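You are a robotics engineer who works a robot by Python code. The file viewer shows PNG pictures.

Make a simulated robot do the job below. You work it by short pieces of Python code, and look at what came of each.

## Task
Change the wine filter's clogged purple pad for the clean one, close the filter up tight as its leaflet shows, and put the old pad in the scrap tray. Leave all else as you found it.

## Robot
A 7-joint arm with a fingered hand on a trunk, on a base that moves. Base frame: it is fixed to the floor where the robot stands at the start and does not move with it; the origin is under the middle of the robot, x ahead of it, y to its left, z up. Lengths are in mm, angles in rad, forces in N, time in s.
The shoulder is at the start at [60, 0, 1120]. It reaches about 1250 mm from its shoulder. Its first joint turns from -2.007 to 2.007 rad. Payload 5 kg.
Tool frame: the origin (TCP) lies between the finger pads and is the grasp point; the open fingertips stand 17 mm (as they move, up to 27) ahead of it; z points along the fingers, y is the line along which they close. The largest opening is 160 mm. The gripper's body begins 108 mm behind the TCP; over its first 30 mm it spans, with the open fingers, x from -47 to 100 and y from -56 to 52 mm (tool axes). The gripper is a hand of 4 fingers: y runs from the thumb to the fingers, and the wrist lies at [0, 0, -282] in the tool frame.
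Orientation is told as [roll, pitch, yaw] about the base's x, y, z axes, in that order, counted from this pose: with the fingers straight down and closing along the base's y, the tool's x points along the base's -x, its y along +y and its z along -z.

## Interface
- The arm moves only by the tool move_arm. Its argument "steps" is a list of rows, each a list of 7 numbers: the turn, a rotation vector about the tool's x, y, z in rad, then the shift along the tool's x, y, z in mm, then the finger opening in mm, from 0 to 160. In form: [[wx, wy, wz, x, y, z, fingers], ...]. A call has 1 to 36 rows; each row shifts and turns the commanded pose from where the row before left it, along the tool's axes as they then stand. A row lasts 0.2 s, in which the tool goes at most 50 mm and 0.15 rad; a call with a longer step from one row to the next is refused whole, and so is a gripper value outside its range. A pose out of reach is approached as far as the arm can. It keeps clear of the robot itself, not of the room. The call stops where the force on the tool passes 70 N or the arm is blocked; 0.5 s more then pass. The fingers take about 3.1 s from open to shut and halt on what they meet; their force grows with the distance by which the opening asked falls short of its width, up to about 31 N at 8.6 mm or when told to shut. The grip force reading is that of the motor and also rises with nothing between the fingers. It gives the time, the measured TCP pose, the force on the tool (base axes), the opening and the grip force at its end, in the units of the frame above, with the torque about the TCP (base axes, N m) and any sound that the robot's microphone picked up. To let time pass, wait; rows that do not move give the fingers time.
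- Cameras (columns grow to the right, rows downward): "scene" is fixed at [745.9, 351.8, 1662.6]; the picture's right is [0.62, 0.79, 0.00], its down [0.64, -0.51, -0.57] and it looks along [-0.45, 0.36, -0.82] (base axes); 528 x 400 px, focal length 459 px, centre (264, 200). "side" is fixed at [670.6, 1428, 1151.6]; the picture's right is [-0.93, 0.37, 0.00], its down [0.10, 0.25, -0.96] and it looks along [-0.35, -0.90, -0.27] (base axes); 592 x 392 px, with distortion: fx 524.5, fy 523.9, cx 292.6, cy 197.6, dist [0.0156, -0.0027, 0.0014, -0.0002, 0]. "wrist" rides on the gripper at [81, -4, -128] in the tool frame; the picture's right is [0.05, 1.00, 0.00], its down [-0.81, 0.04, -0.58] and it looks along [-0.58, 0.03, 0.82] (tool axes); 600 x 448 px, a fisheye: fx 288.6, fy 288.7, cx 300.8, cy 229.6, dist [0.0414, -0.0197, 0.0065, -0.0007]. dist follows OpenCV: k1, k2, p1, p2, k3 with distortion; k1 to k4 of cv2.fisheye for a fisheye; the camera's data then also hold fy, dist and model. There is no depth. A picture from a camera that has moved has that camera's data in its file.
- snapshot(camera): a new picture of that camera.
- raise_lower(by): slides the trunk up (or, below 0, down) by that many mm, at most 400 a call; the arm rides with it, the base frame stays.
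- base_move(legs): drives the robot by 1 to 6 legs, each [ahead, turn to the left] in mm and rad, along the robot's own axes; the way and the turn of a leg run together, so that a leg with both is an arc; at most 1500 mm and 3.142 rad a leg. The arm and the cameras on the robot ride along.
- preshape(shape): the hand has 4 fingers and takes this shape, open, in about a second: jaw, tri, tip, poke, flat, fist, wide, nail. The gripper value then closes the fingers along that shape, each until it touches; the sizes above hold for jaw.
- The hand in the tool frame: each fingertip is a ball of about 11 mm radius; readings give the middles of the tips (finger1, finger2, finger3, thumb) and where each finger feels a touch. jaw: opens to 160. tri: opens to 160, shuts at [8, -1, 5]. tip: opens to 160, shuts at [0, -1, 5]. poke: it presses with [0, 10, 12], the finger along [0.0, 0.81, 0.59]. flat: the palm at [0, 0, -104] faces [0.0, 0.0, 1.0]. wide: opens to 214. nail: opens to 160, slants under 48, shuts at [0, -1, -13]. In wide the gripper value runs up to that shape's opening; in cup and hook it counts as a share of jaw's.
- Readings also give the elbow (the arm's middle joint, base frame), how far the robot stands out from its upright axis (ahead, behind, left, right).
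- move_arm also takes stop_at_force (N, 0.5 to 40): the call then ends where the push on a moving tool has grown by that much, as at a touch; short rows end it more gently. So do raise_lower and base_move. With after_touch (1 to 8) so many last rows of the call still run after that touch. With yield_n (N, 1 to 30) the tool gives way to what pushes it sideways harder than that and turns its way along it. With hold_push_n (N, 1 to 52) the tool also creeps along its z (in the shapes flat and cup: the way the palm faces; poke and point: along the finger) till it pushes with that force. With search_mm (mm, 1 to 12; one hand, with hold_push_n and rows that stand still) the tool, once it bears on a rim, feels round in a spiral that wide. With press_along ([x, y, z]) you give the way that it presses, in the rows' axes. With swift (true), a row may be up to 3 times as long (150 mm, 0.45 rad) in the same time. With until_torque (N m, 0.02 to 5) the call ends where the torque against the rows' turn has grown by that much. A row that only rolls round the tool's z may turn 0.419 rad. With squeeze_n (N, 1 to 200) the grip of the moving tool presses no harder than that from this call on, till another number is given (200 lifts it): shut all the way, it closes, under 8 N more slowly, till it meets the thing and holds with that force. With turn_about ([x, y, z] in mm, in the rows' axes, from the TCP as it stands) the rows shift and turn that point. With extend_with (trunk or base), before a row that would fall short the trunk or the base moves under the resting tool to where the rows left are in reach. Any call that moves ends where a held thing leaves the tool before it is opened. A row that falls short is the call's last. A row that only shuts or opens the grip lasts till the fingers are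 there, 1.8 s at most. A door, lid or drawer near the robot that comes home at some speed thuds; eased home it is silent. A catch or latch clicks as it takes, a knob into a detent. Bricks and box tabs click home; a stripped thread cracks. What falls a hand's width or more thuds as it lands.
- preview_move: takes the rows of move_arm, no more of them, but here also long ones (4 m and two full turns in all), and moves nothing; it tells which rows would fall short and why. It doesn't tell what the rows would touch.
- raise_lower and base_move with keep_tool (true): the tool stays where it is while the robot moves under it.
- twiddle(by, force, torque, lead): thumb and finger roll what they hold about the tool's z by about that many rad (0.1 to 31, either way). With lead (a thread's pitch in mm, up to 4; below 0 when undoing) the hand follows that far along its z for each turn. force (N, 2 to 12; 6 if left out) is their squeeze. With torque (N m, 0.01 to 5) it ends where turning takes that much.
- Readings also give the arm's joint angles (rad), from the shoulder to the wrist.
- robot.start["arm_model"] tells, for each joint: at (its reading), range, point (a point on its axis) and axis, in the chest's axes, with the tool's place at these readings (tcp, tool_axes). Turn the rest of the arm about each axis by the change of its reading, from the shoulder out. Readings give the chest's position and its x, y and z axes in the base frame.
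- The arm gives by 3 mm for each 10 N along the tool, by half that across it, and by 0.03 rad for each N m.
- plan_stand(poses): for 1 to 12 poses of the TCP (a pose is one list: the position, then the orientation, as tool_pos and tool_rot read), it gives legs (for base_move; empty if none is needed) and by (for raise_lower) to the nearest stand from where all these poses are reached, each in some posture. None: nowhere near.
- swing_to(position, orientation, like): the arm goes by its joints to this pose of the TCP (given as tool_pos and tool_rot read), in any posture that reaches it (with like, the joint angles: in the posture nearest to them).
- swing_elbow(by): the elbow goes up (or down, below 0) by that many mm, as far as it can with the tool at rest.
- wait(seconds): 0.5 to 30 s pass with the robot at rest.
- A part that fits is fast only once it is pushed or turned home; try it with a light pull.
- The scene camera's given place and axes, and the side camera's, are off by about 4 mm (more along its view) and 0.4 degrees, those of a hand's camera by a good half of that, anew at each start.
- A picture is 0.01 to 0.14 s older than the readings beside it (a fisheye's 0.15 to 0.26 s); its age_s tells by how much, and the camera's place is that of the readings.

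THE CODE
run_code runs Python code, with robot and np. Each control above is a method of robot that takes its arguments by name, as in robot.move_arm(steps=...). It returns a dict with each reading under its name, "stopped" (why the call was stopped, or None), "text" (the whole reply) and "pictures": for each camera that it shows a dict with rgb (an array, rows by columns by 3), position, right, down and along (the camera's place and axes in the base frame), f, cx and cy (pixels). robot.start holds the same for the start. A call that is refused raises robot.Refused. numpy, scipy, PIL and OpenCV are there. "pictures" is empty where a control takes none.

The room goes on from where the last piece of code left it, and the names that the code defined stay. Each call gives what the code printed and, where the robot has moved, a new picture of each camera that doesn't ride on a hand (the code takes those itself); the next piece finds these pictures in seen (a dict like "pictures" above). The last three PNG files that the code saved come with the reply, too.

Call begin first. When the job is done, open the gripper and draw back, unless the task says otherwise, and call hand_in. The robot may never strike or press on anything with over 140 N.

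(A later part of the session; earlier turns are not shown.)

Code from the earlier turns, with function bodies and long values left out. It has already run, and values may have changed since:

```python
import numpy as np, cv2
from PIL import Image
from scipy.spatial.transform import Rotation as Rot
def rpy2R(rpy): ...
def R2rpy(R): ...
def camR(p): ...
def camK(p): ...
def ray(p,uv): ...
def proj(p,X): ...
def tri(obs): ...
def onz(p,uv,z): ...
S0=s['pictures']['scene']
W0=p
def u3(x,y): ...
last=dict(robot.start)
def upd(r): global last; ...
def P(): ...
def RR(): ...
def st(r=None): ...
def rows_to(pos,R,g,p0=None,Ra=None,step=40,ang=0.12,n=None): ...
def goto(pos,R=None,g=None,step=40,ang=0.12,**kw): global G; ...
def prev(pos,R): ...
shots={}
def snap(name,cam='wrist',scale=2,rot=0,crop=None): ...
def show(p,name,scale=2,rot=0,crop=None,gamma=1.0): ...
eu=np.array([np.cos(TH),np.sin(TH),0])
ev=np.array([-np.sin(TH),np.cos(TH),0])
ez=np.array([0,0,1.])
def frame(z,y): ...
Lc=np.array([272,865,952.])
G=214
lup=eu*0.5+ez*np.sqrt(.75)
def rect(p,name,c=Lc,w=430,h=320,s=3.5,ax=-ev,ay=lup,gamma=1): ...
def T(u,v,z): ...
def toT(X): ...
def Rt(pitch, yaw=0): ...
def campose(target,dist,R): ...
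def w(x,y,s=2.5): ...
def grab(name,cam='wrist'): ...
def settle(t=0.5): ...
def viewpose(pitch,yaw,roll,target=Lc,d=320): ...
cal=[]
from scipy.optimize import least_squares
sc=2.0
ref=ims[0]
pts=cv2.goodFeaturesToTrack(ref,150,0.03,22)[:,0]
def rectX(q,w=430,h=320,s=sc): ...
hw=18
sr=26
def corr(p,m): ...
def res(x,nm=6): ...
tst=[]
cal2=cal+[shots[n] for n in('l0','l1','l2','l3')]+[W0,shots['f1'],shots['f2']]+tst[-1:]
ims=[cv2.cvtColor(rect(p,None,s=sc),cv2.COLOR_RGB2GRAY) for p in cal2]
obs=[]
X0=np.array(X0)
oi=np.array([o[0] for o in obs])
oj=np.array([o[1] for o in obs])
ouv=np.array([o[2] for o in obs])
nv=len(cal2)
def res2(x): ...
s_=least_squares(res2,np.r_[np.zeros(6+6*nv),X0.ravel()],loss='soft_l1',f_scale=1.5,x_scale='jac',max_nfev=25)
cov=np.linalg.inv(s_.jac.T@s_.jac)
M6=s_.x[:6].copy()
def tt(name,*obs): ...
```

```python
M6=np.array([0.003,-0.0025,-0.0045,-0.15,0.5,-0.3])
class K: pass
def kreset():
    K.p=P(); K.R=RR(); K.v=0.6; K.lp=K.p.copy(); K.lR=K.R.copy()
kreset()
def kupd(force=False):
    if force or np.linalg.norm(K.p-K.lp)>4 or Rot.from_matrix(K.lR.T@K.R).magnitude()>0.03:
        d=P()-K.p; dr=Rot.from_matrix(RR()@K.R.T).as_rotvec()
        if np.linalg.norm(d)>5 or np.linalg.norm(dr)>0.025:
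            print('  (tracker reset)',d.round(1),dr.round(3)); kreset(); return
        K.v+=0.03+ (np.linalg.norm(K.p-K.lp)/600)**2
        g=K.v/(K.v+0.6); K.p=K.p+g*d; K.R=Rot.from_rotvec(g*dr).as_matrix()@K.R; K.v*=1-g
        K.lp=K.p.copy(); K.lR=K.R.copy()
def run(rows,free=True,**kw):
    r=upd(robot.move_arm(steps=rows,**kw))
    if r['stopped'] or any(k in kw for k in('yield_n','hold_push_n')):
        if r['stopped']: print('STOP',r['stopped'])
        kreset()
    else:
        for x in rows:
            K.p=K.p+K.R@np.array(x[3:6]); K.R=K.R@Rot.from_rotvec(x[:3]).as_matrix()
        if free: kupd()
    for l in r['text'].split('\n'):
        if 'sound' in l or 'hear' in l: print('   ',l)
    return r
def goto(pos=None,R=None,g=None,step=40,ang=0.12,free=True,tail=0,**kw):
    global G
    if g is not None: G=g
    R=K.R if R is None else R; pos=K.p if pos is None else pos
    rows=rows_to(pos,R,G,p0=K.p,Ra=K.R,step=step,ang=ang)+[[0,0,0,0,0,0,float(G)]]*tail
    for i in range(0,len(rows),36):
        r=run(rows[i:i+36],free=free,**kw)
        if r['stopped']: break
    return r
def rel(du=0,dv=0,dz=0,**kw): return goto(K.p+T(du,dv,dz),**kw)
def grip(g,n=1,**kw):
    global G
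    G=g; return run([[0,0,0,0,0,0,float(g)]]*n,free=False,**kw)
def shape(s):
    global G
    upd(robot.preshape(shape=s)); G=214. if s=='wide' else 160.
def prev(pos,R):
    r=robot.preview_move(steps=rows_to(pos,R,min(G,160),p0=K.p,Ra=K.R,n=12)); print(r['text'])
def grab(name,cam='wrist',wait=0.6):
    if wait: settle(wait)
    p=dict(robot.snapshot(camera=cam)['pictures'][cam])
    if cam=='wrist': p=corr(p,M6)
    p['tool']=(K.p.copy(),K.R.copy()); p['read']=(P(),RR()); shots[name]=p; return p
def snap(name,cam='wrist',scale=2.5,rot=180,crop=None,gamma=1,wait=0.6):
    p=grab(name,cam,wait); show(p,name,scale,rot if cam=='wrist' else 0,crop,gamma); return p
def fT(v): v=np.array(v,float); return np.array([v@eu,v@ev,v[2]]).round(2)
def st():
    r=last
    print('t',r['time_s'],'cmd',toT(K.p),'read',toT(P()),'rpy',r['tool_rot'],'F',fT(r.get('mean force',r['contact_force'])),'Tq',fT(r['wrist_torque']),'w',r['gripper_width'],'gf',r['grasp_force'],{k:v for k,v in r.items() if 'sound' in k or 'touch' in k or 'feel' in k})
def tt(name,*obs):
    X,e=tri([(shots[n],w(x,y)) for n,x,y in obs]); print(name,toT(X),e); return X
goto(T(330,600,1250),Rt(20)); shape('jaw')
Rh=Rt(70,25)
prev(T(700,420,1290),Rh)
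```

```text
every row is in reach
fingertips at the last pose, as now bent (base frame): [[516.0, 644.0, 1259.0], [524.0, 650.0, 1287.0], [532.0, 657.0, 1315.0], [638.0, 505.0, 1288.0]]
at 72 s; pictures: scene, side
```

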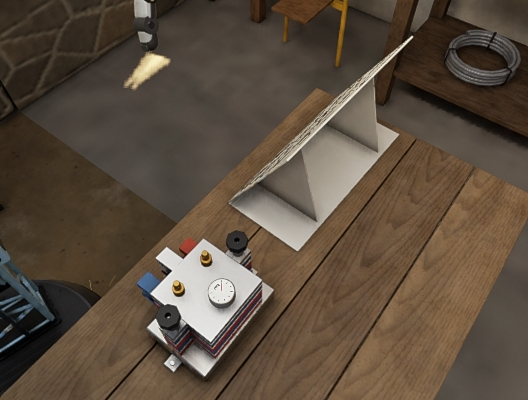

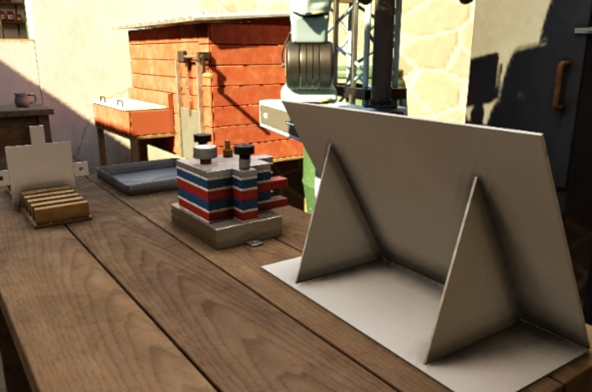

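```python
al=S0['along']/np.linalg.norm(S0['along']); zz=T(0.92,0,-0.39); zz-=al*(zz@al); zz/=np.linalg.norm(zz)
Rh=np.c_[al,np.cross(zz,al),zz]
ph=T(714,343,1315)
prev(ph,Rh)
goto(ph,Rh); st()
def prof(p,s=3):
    im=rect(p,None,c=K.p+K.R@np.array([0,0,-50]),w=260,h=180,s=s,ax=K.R[:,1],ay=-K.R[:,2],gamma=0.6)
    for yy in range(-120,121,20): cv2.line(im,(int((yy+130)*s),0),(int((yy+130)*s),12),(255,0,0),1)
    for z_ in range(-120,41,20): cv2.line(im,(0,int((z_+140)*s)),(12,int((z_+140)*s)),(255,0,0),1)
    cv2.drawMarker(im,(130*s,140*s),(0,255,0))
    return im
out=[]
for sh,g in [('jaw',160),('jaw',130),('jaw',30),('jaw',4)]:
    grip(g); out.append(prof(grab('t','scene'))); print(sh,g,last['fingertips'],last['gripper_width'])
Image.fromarray(np.vstack([np.hstack(out[:2]),np.hstack(out[2:])])).save('h1.png')
out=[]
for sh,g in [('tri',26),('tip',30),('nail',26),('wide',175)]:
    shape(sh); grip(g); out.append(prof(grab('t','scene'))); print(sh,g,last['fingertips'],last['gripper_width'])
Image.fromarray(np.vstack([np.hstack(out[:2]),np.hstack(out[2:])])).save('h2.png')
```

```text
every row is in reach
fingertips at the last pose, as now bent (base frame): [[597.0, 600.0, 1325.0], [611.0, 589.0, 1350.0], [624.0, 578.0, 1374.0], [616.0, 420.0, 1273.0]]
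t 74.9 cmd [ 713.   342.6 1314.2] read [ 712.4  342.4 1313.7] rpy [0.809, -0.956, -0.663] F [-0.1   0.85  0.7 ] Tq [ 0.01  0.06 -0.04] w 159.0 gf 0.0 {}
jaw 160 [[29.9, 91.0, 6.4], [0.5, 91.1, 5.4], [-29.5, 90.4, 6.1], [-0.2, -92.0, 3.9]] 159.0
jaw 130 [[30.0, 76.3, 6.3], [0.0, 76.6, 6.0], [-30.3, 77.1, 5.7], [0.0, -78.3, 4.2]] 130.3
jaw 30 [[29.4, 24.7, 6.3], [0.3, 25.0, 6.0], [-29.9, 24.9, 6.3], [0.3, -26.7, 3.3]] 31.6
jaw 4 [[30.2, 11.7, 6.2], [-0.1, 11.1, 6.1], [-29.7, 11.0, 5.2], [0.1, -13.8, 3.7]] 3.0
tri 26 [[29.4, 22.7, 5.8], [-0.1, 22.9, 6.4], [-29.8, 121.7, -12.0], [-0.6, -25.1, 4.2]] 26.8
tip 30 [[29.4, 124.0, -15.0], [-0.6, 24.9, 6.1], [-30.4, 124.4, -14.4], [0.2, -28.6, 4.6]] 29.9
nail 26 [[29.4, 124.0, -15.0], [0.4, 23.1, -11.8], [-30.0, 121.9, -12.2], [-0.4, -25.7, -13.5]] 25.1
wide 175 [[29.8, 97.0, 2.9], [-0.1, 97.3, 1.8], [-30.3, 97.8, 2.0], [-0.3, -100.7, -1.4]] 174.8
at 101 s; pictures: scene, side, h1.png, h2.png
```

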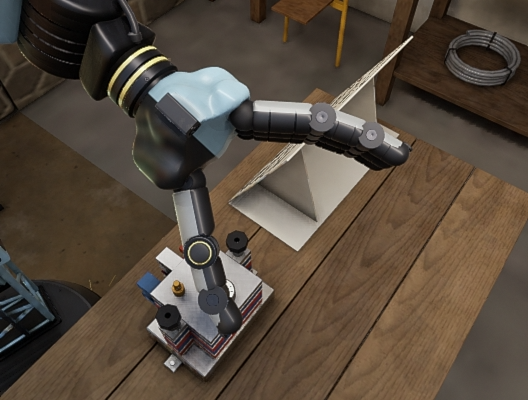

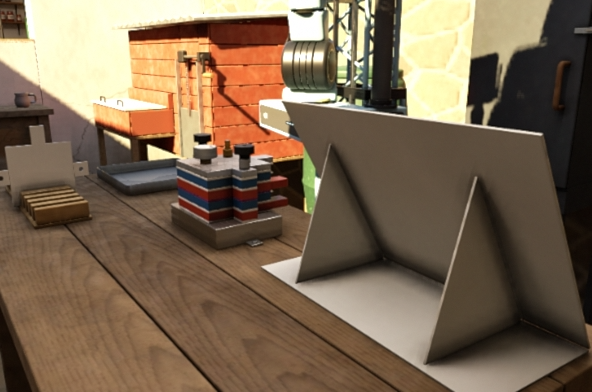

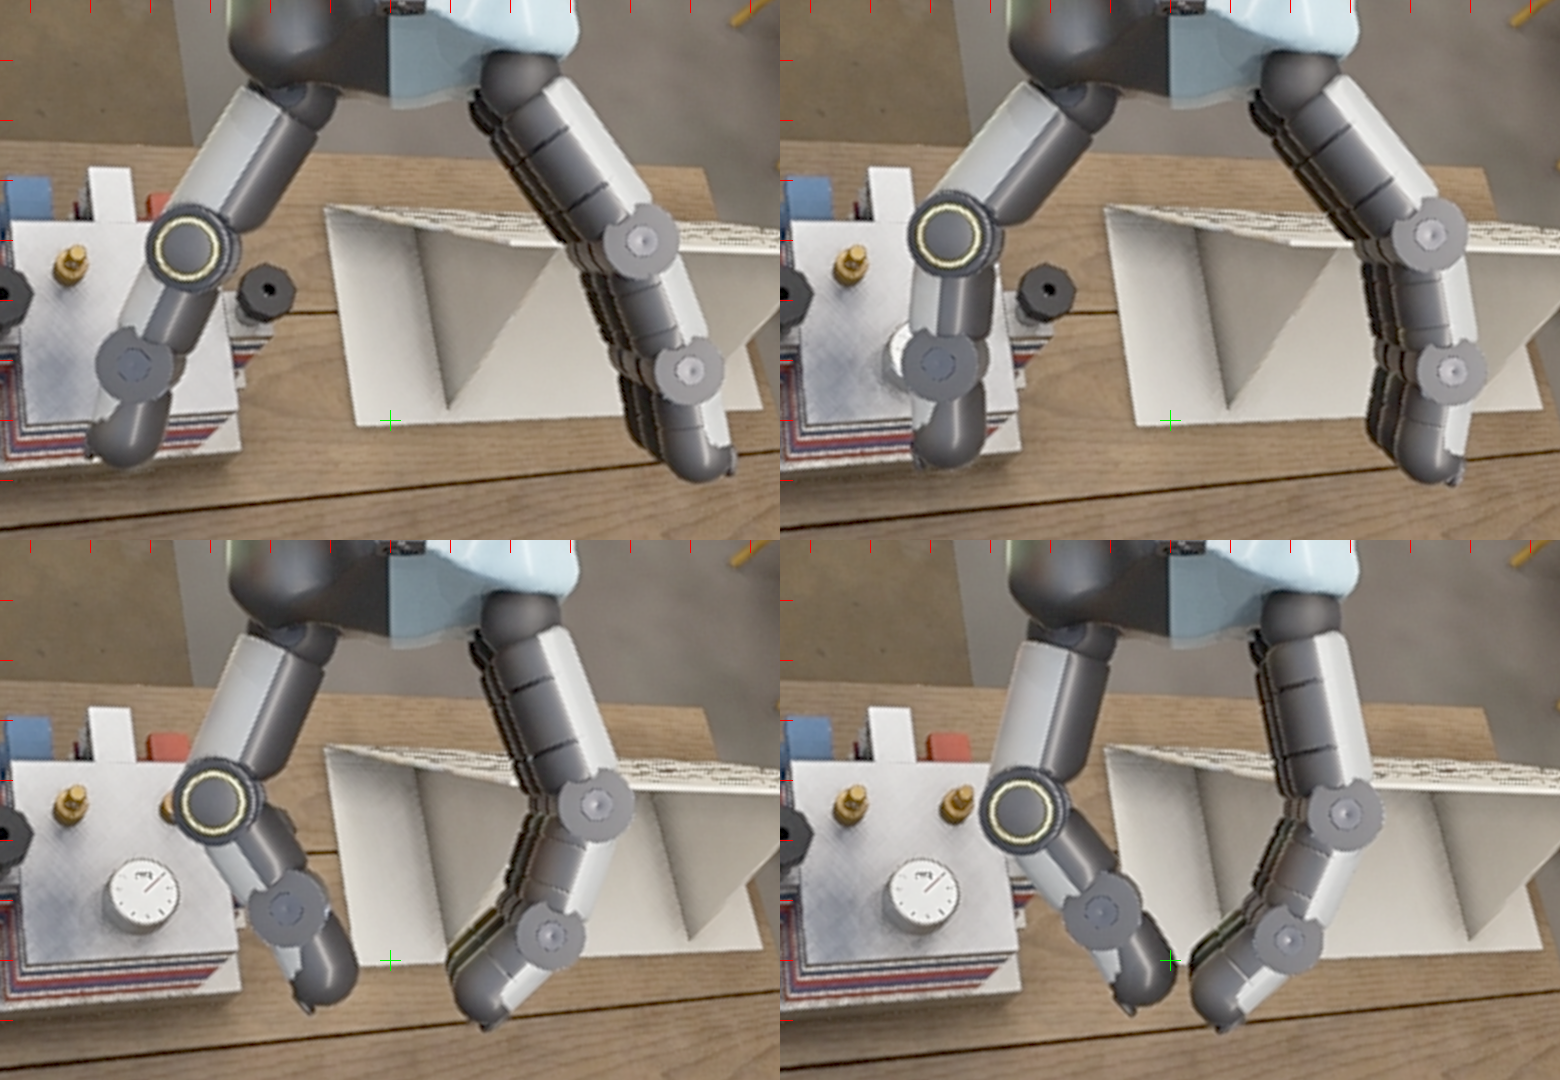

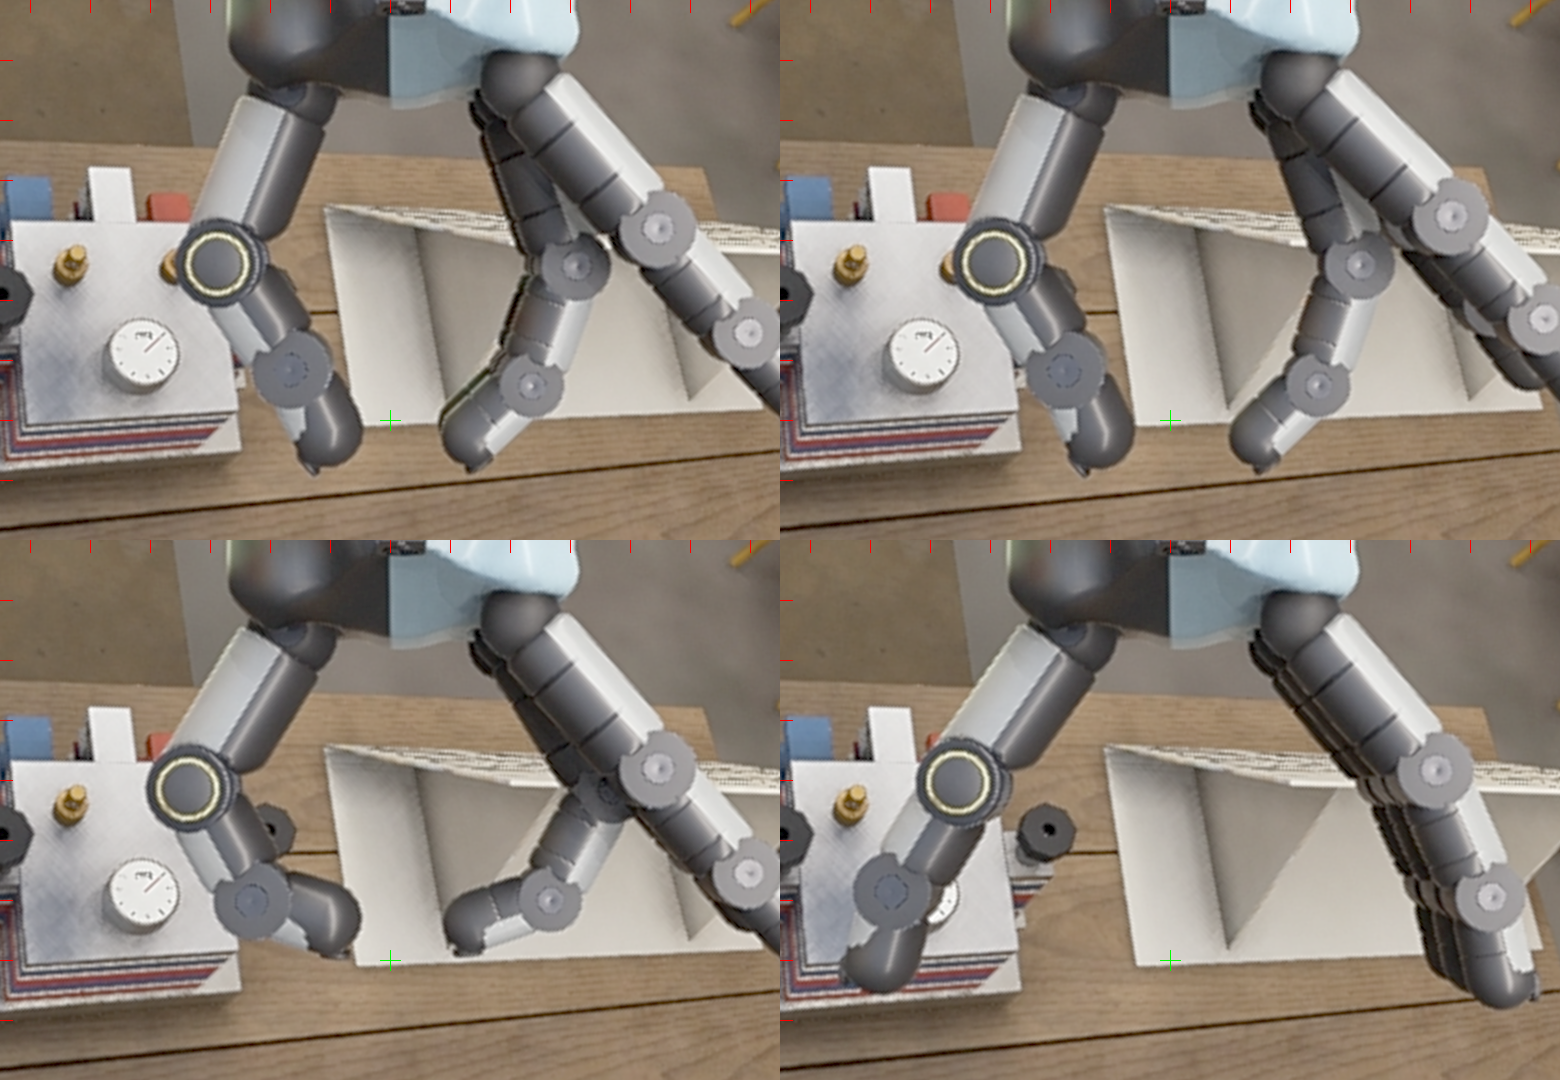

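```python
shape('wide')
goto(T(560,330,1200),Rt(0))
F=T(541,350,940)
for i,(pit,yaw,d) in enumerate([(-30,0,270),(10,0,290),(-10,-60,290),(-10,50,300)]):
    R=Rt(pit,yaw); tp=campose(F,d,R); print(toT(tp))
    goto(tp,R); grab('g%d'%i); st()
def top(p,name,z,cu=541,cv=350,w_=240,h_=240,s=5,gamma=1,grid=10):
    im=rect(p,None,c=T(cu,cv,z),w=w_,h=h_,s=s,ax=-ev,ay=eu,gamma=gamma)
    if grid:
        for vv in range(int(np.ceil((cv-w_/2)/grid))*grid,int(cv+w_/2)+1,grid):
            x=int((cv+w_/2-vv)*s); cv2.line(im,(x,0),(x,8),(255,0,0),1)
            if vv%(2*grid)==0: cv2.putText(im,str(vv),(x-14,22),0,0.45,(255,255,0),1)
        for uu in range(int(np.ceil((cu-h_/2)/grid))*grid,int(cu+h_/2)+1,grid):
            y=int((cu+h_/2-uu)*s); cv2.line(im,(0,y),(8,y),(255,0,0),1)
            if uu%(2*grid)==0: cv2.putText(im,str(uu),(10,y+5),0,0.45,(255,255,0),1)
    if name: Image.fromarray(im).save(name+'.png')
    return im
out=[top(shots['g%d'%i],None,948,cu=530,s=3.3) for i in range(4)]
Image.fromarray(np.vstack([np.hstack(out[:2]),np.hstack(out[2:])])).save('g.png')
```

```text
[ 522.3  345.9 1057.4]
t 108.3 cmd [ 522.4  345.3 1056.7] read [ 522.6  344.3 1055.4] rpy [-0.003, 0.521, 0.239] F [-0.03 -0.    0.19] Tq [-0.02  0.    0.  ] w 213.7 gf 0.1 {}
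[ 437.1  345.3 1032. ]
t 110.5 cmd [ 437.   345.3 1032.7] read [ 436.8  345.  1034.1] rpy [-0.002, -0.176, 0.239] F [-0.14  0.13 -0.43] Tq [0.   0.   0.02] w 213.7 gf 0.0 {}
[ 503.9  405.  1062. ]
t 113.6 cmd [ 503.9  405.3 1061.8] read [ 503.9  405.8 1061.4] rpy [0.0, 0.178, -0.804] F [ 0.14  0.1  -0.23] Tq [-0.02  0.05 -0.01] w 213.7 gf 0.1 {}
[ 499.5  292.8 1071. ]
t 117.8 cmd [ 499.3  292.6 1070.9] read [ 498.7  292.4 1070.9] rpy [0.003, 0.177, 1.119] F [0.03 0.14 0.18] Tq [ 0.02  0.   -0.03] w 213.7 gf 0.0 {}
at 118 s; pictures: scene, side, g.png
```

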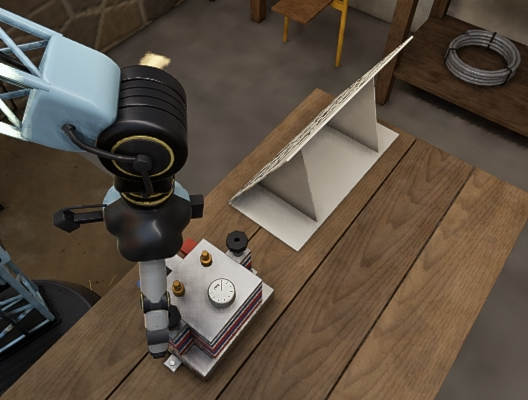

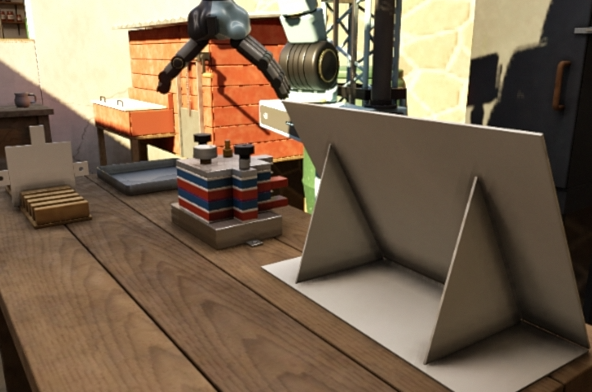

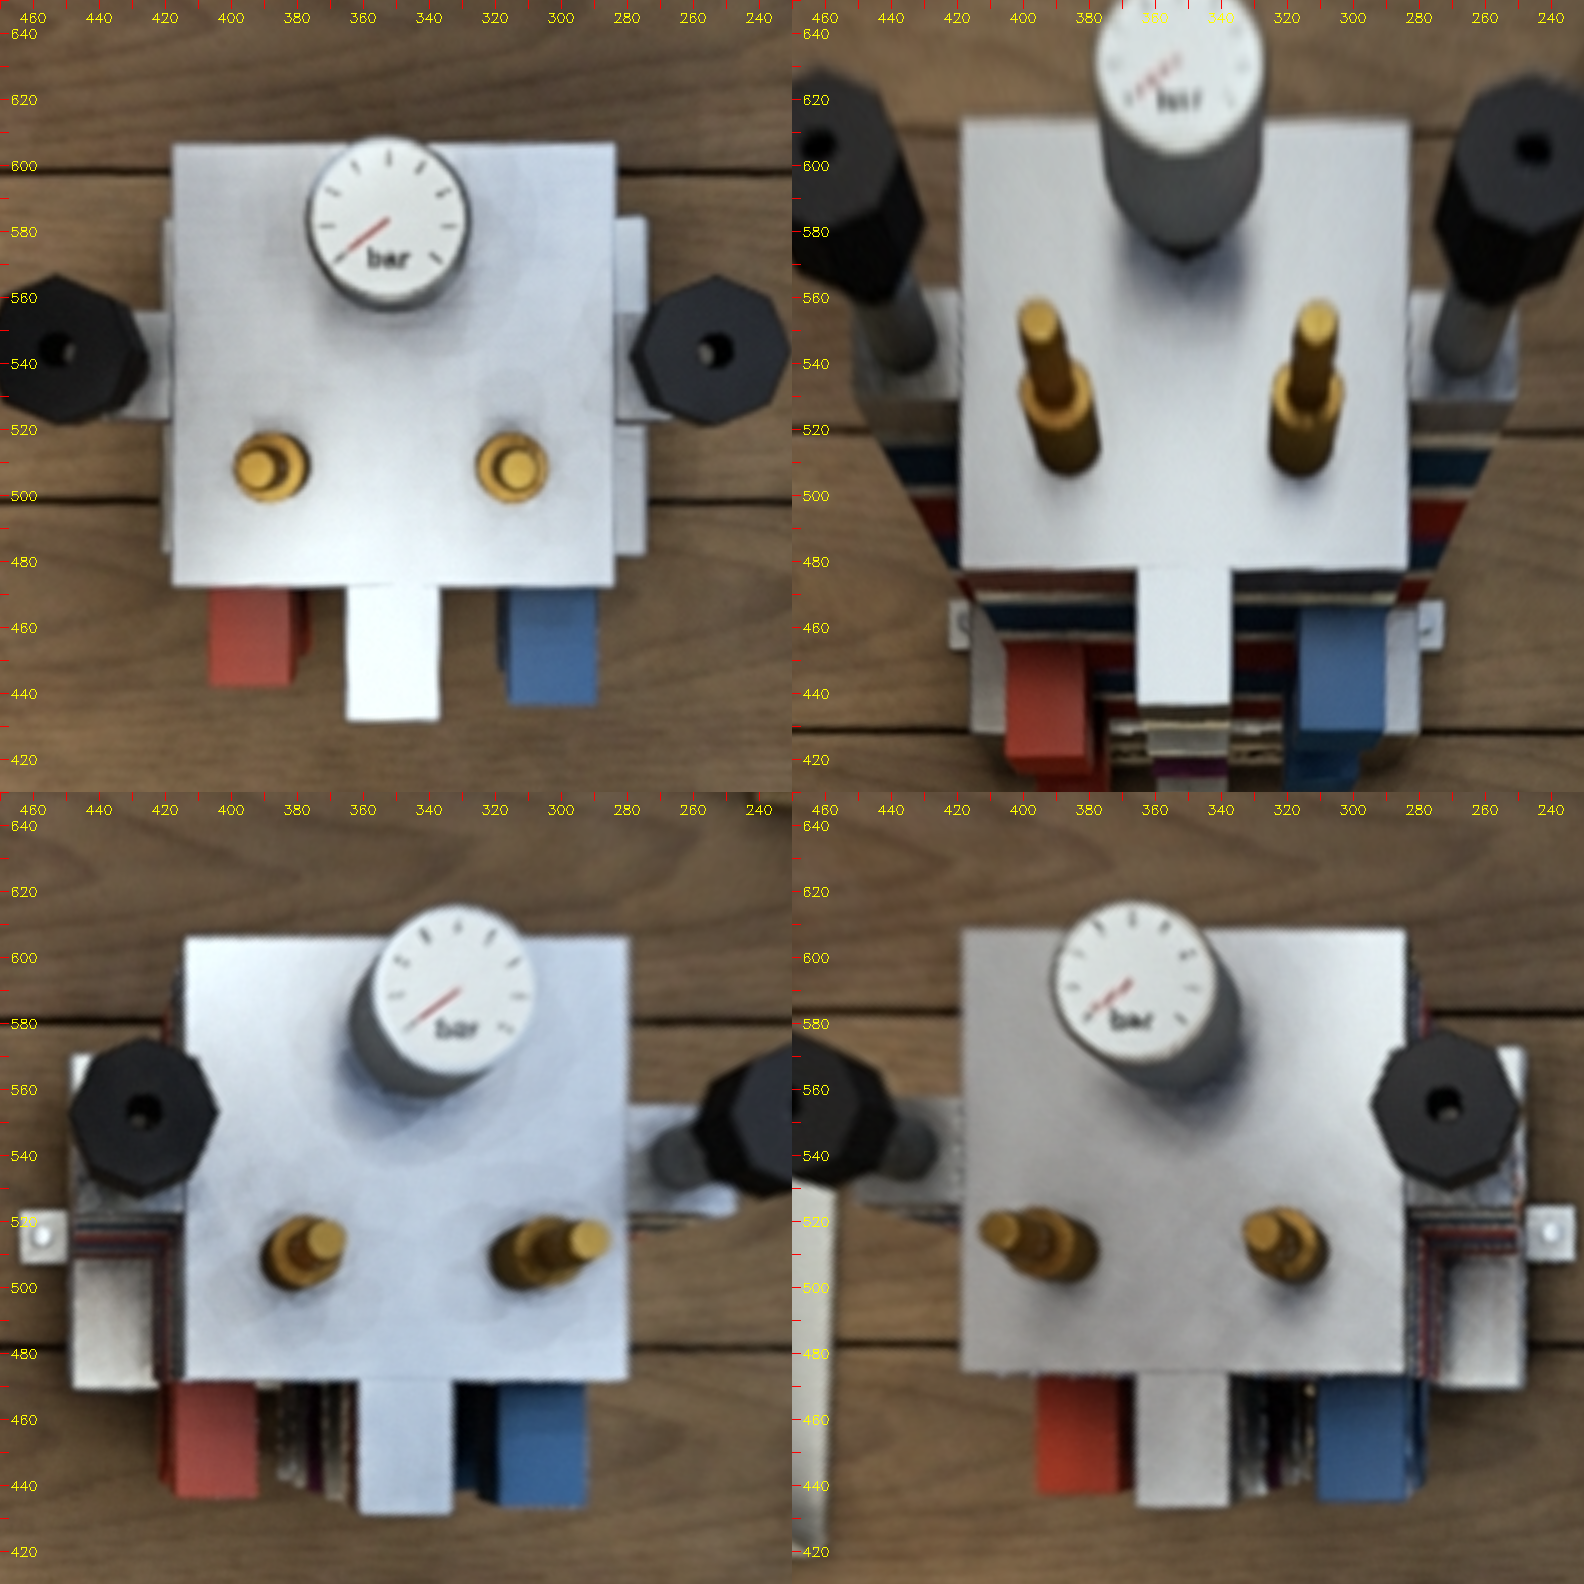

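```python
def fromtop(n,x,y,z=948,cu=530,cv=350,s=3.3,w_=240,h_=240):
    x%=int(w_*s); y%=int(h_*s)
    return (shots[n],proj(shots[n],T(cu+h_/2-y/s,cv+w_/2-x/s,z))[0])
def t2(name,*obs,**kw):
    X,e=tri([fromtop(n,x,y,**kw) for n,x,y in obs]); print(name,toT(X),e); return X
t2('BL',('g0',172,144),('g1',961,119),('g2',184,937),('g3',962,929))
t2('BR',('g0',615,143),('g1',1410,120),('g2',629,937),('g3',1406,930))
t2('FL',('g0',172,585),('g1',962,568),('g2',186,1380),('g3',962,1371))
t2('FR',('g0',614,586),('g1',1409,570),('g2',628,1381),('g3',1405,1374))
t2('tabL',('g0',346,720),('g1',1138,704),('g2',359,1514),('g3',1136,1506))
t2('tabR',('g0',440,720),('g1',1231,704),('g2',452,1515),('g3',1229,1506))
t2('knobL',('g0',56,350),('g1',819,144),('g2',144,1112))
t2('knobR',('g0',716,350),('g1',1533,148),('g3',1445,1104))
t2('gauge',('g0',388,219),('g2',459,990),('g3',1133,981))
t2('redL',('g0',209,686),('g1',1006,754),('g2',176,1497),('g3',1037,1492))
t2('blueR',('g0',598,705),('g1',1385,730),('g2',588,1506),('g3',1405,1501))
t2('footL',('g1',962,625),('g2',42,1236))
t2('baseFR',('g0',647,555),('g1',1420,734),('g3',1524,1387))
```

```text
BL [604.2 415.4 954.3] [0.6, 0.9, 1.3, 1.4]
BR [604.1 284.  954.3] [1.0, 0.8, 1.4, 1.2]
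FL [473.3 415.3 954.3] [0.9, 0.7, 1.7, 1.3]
FR [472.9 284.3 953.7] [1.0, 0.6, 1.5, 1.1]
tabL [433.4 363.9 954. ] [0.7, 0.5, 1.4, 1.2]
tabR [433.4 336.3 953.9] [0.5, 0.8, 1.6, 1.3]
knobL [537.7 431.4 997.9] [0.9, 0.3, 1.0]
knobR [539.5 268.3 995.5] [0.9, 0.7, 1.2]
gauge [573.4 349.5 986.3] [1.2, 1.5, 1.2]
redL [433.8 413.3 919.4] [0.6, 0.9, 1.3, 1.4]
blueR [433.3 286.6 938.3] [0.3, 1.2, 1.2, 1.1]
footL [535.  461.5 832.7] [1.9, 1.9]
baseFR [470.3 250.2 856.1] [0.6, 0.7, 0.8]
at 118 s; pictures: none, as the robot has not moved
```

```python
U0,V0=538.7,349.7
goto(T(420,350,1060),Rt(20))
prev(T(410,350,965),Rt(42))
goto(T(410,350,965),Rt(42)); p=grab('g4'); st()
def front(p,name,u,cv=350,cz=920,w_=240,h_=180,s=6,gamma=0.7,grid=10):
    im=rect(p,None,c=T(u,cv,cz),w=w_,h=h_,s=s,ax=-ev,ay=ez,gamma=gamma)
    for vv in range(int(np.ceil((cv-w_/2)/grid))*grid,int(cv+w_/2)+1,grid):
        x=int((cv+w_/2-vv)*s); cv2.line(im,(x,0),(x,8),(255,0,0),1); cv2.putText(im,str(vv),(x-14,22),0,0.45,(255,255,0),1)
    for uu in range(int(np.ceil((cz-h_/2)/grid))*grid,int(cz+h_/2)+1,grid):
        y=int((cz+h_/2-uu)*s); cv2.line(im,(0,y),(8,y),(255,0,0),1); cv2.putText(im,str(uu),(10,y+5),0,0.45,(255,255,0),1)
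    if name: Image.fromarray(im).save(name+'.png')
    return im
front(p,'fr1',U0-65.5); front(p,'fr2',U0-9,cz=970,h_=80)
print(toT(p['position']))
```

```text
every row is in reach
fingertips at the last pose, as now bent (base frame): [[256.0, 547.0, 953.0], [278.0, 552.0, 973.0], [299.0, 557.0, 993.0], [332.0, 320.0, 977.0]]
t 122.0 cmd [410.  349.5 965.5] read [409.6 348.2 966.8] rpy [-0.003, -0.732, 0.246] F [-0.23  0.43 -0.16] Tq [-0.01 -0.01 -0.01] w 213.7 gf 0.1 {}
[ 264.3  345.9 1007.2]
at 122 s; pictures: scene, side, fr1.png, fr2.png
```

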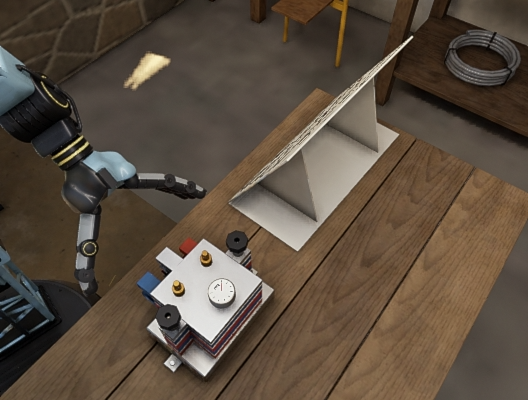

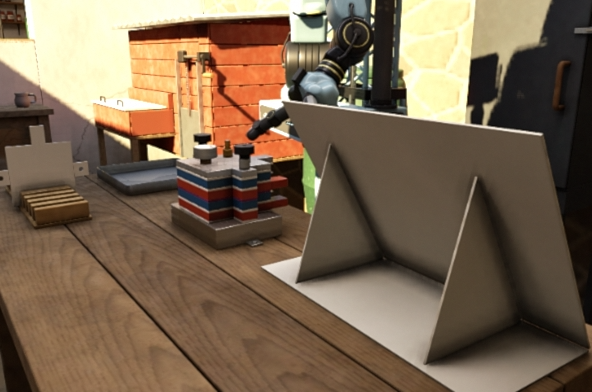

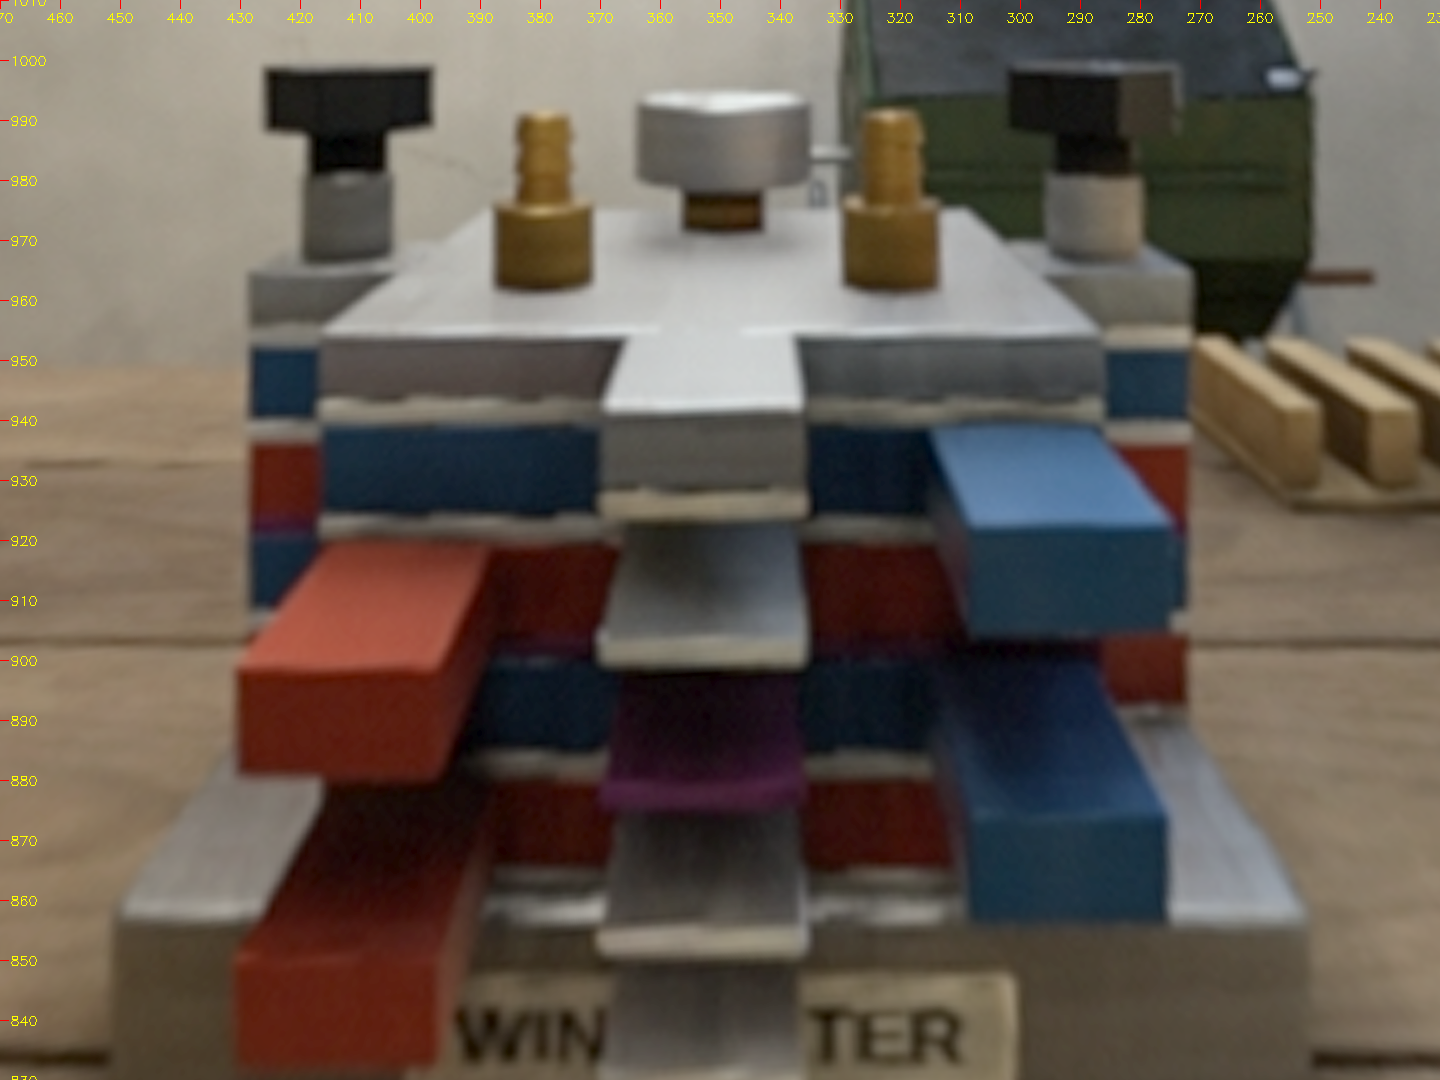

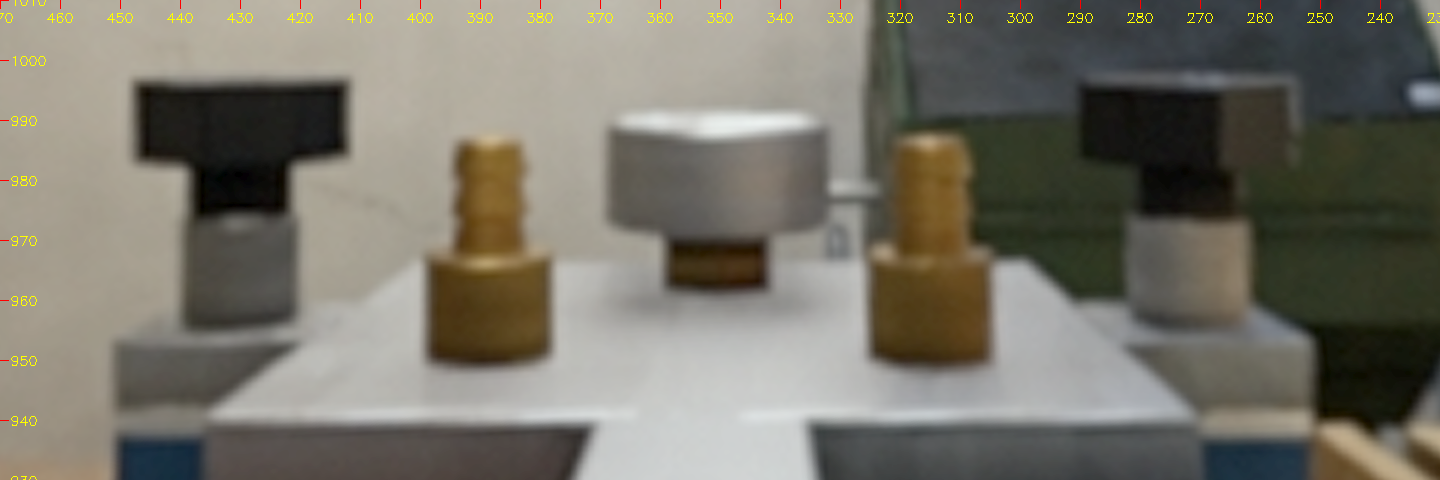

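```python
KR=np.array([U0,V0-81.5]); KL=np.array([U0,V0+81.5])
goto(T(430,330,1080),Rt(10))
goto(T(*KR,1070),Rt(0,-67.5))
shape('tip'); grip(56)
p=snap('k0'); st()
rel(dz=-50); rel(dz=-25,stop_at_force=4); p=snap('k1'); st(); print(last['fingertips'])
```

```text
t 130.0 cmd [ 538.9  268.2 1069.8] read [ 539.6  268.4 1069.3] rpy [0.002, -0.001, -0.939] F [-0.26  0.06  0.01] Tq [-0.03  0.02 -0.02] w 56.0 gf 0.1 {}
t 133.1 cmd [538.8 267.9 994.9] read [538.  267.8 994.7] rpy [0.002, -0.001, -0.939] F [-0.04  0.33 -0.2 ] Tq [-0.01  0.01  0.01] w 56.0 gf 0.0 {}
[[29.4, 123.4, -13.3], [0.0, 37.5, 6.9], [-30.2, 124.5, -14.3], [-0.1, -41.3, 3.7]]
at 133 s; pictures: scene, side, k0.png, k1.png
```

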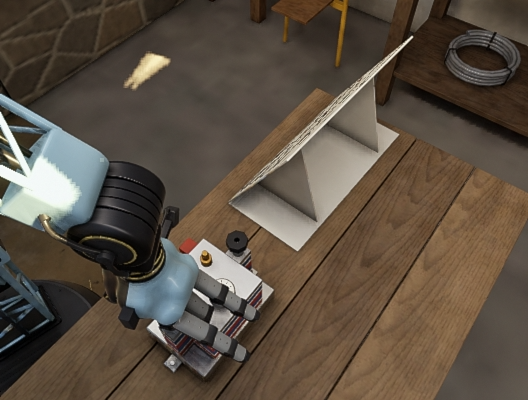

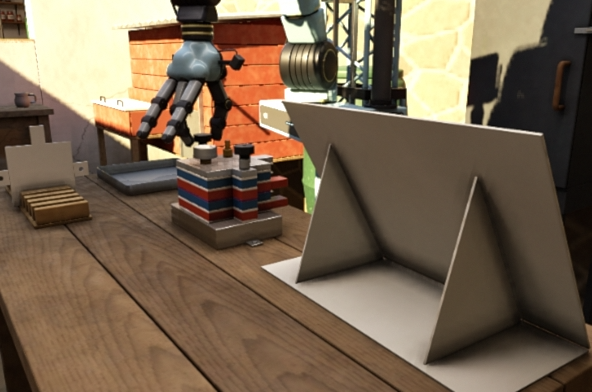

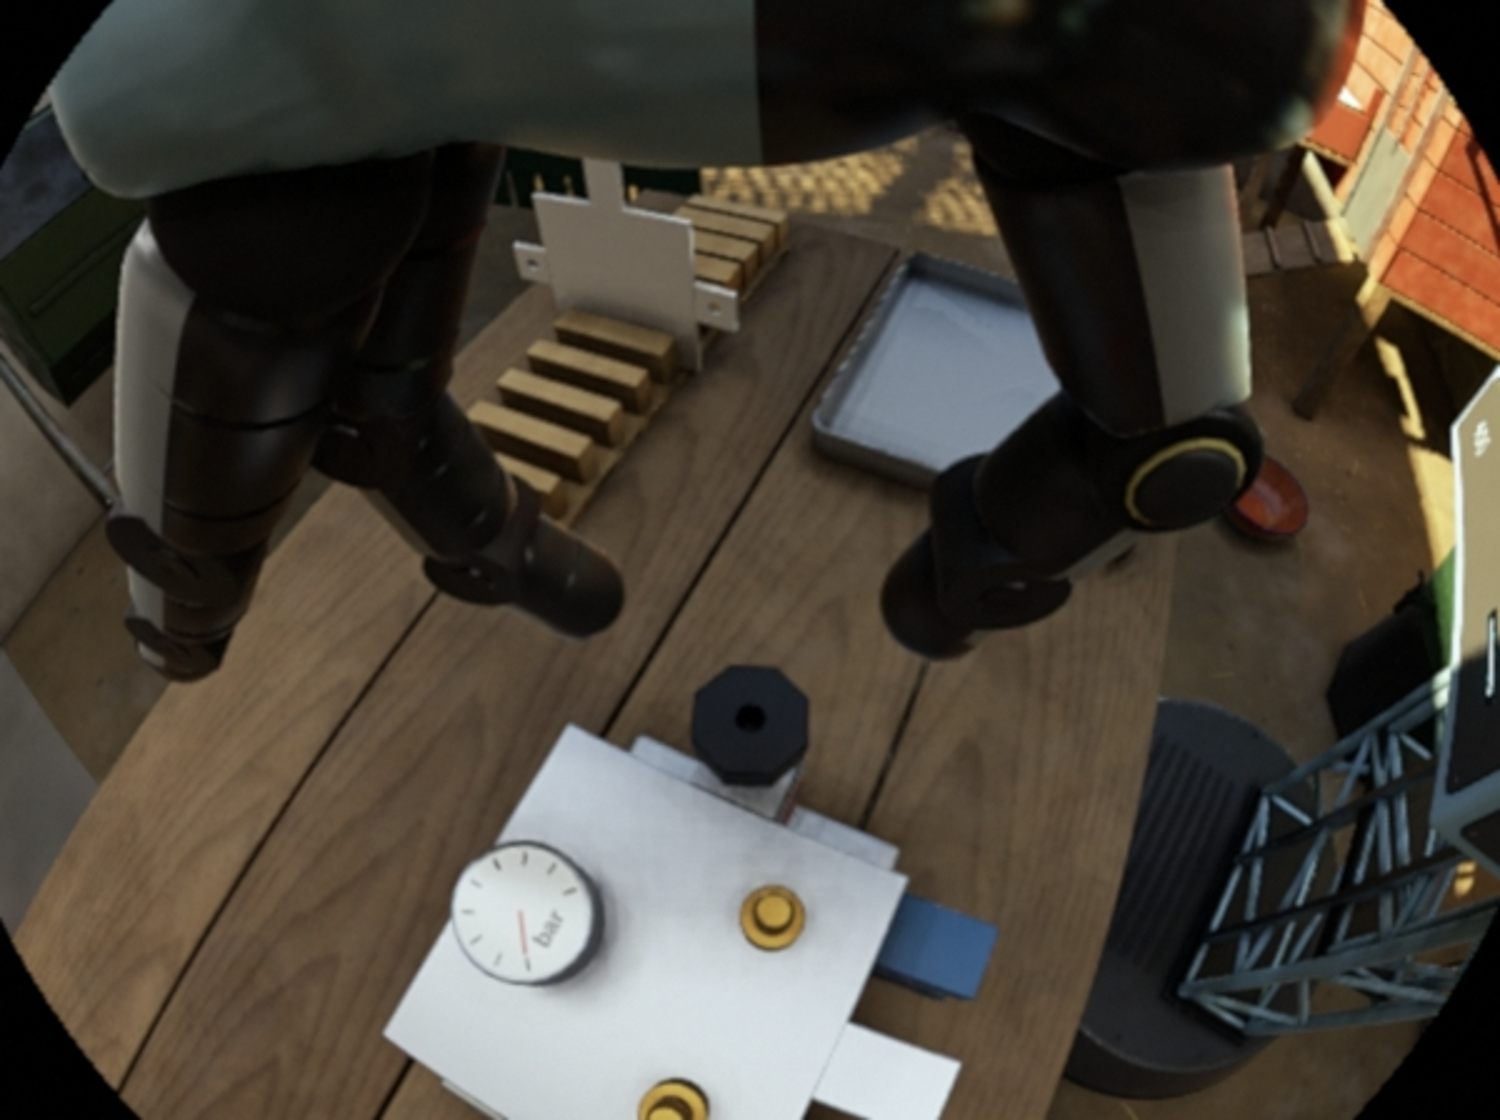

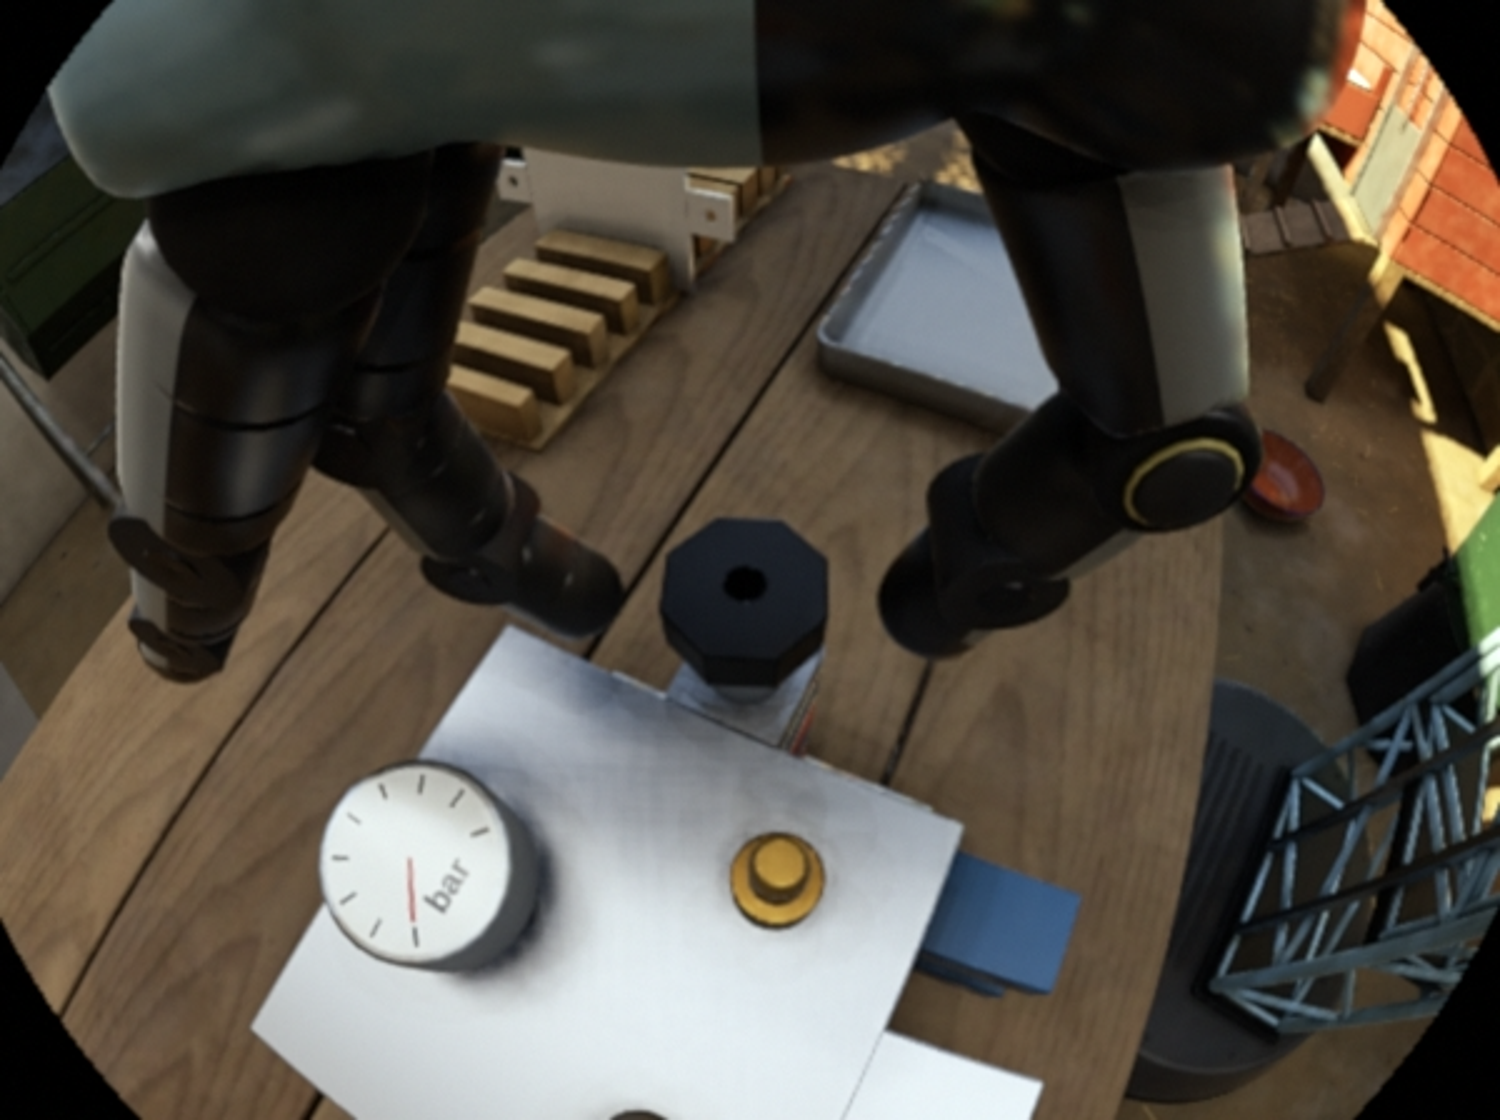

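```python
# camera in tool frame, averaged over settled views
ps=[];Cs=[]
for p in cal:
    q=corr(p,M6); tp,tR=p['tool']; ps.append(tR.T@(q['position']-tp)); Cs.append(camR(q)@tR)
CTp=np.mean(ps,0); U_,_,Vt=np.linalg.svd(np.mean(Cs,0)); CTR=U_@Vt; print(CTp,CTR)
CT=dict(shots['k1']); CT.update(position=CTp,right=CTR[0],down=CTR[1],along=CTR[2])
def camcmd(p):
    q=dict(p); tp,tR=p['tool']; q['position']=tp+tR@CTp; q['right'],q['down'],q['along']=CTR@tR.T; return q
def intool(x,y,z,s=2.5): return onz(CT,w(x,y,s),z)
print(intool(745,582,-1.5),intool(745,582,0),intool(750,717,73.4))
X,e=tri([(camcmd(shots['k0']),w(750,717)),(camcmd(shots['k1']),w(745,582))]); print(toT(X),e)
for t in last['fingertips']: 
    uv=proj(CT,t)[0]; print(t,((599-uv[0])*2.5+.75).round(),((447-uv[1])*2.5+.75).round())
print(intool(661,604,-1.5),intool(827,600,-1.5),intool(745,518,-1.5),intool(740,657,-1.5))
```

```text
[  80.67794817   -4.36522996 -127.78596468] [[ 0.04872586  0.99879841 -0.00524626]
 [-0.81392854  0.0366616  -0.57980709]
 [-0.57891806  0.03252168  0.8147369 ]]
[ 0.5  0.5 -1.5] [-0.4  0.5  0. ] [ 0.5 -0.5 73.4]
[538.3 269.2 997.8] [0.4, 0.4]
[29.4, 123.4, -13.3] 179.0 635.0
[0.0, 37.5, 6.9] 579.0 593.0
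[-30.2, 124.5, -14.3] 272.0 432.0
[-0.1, -41.3, 3.7] 938.0 599.0
[ 6.7 17.3 -1.5] [  4.2 -16.5  -1.5] [-16.1   1.3  -1.5] [17.9  0.6 -1.5]
at 133 s; pictures: none, as the robot has not moved
```

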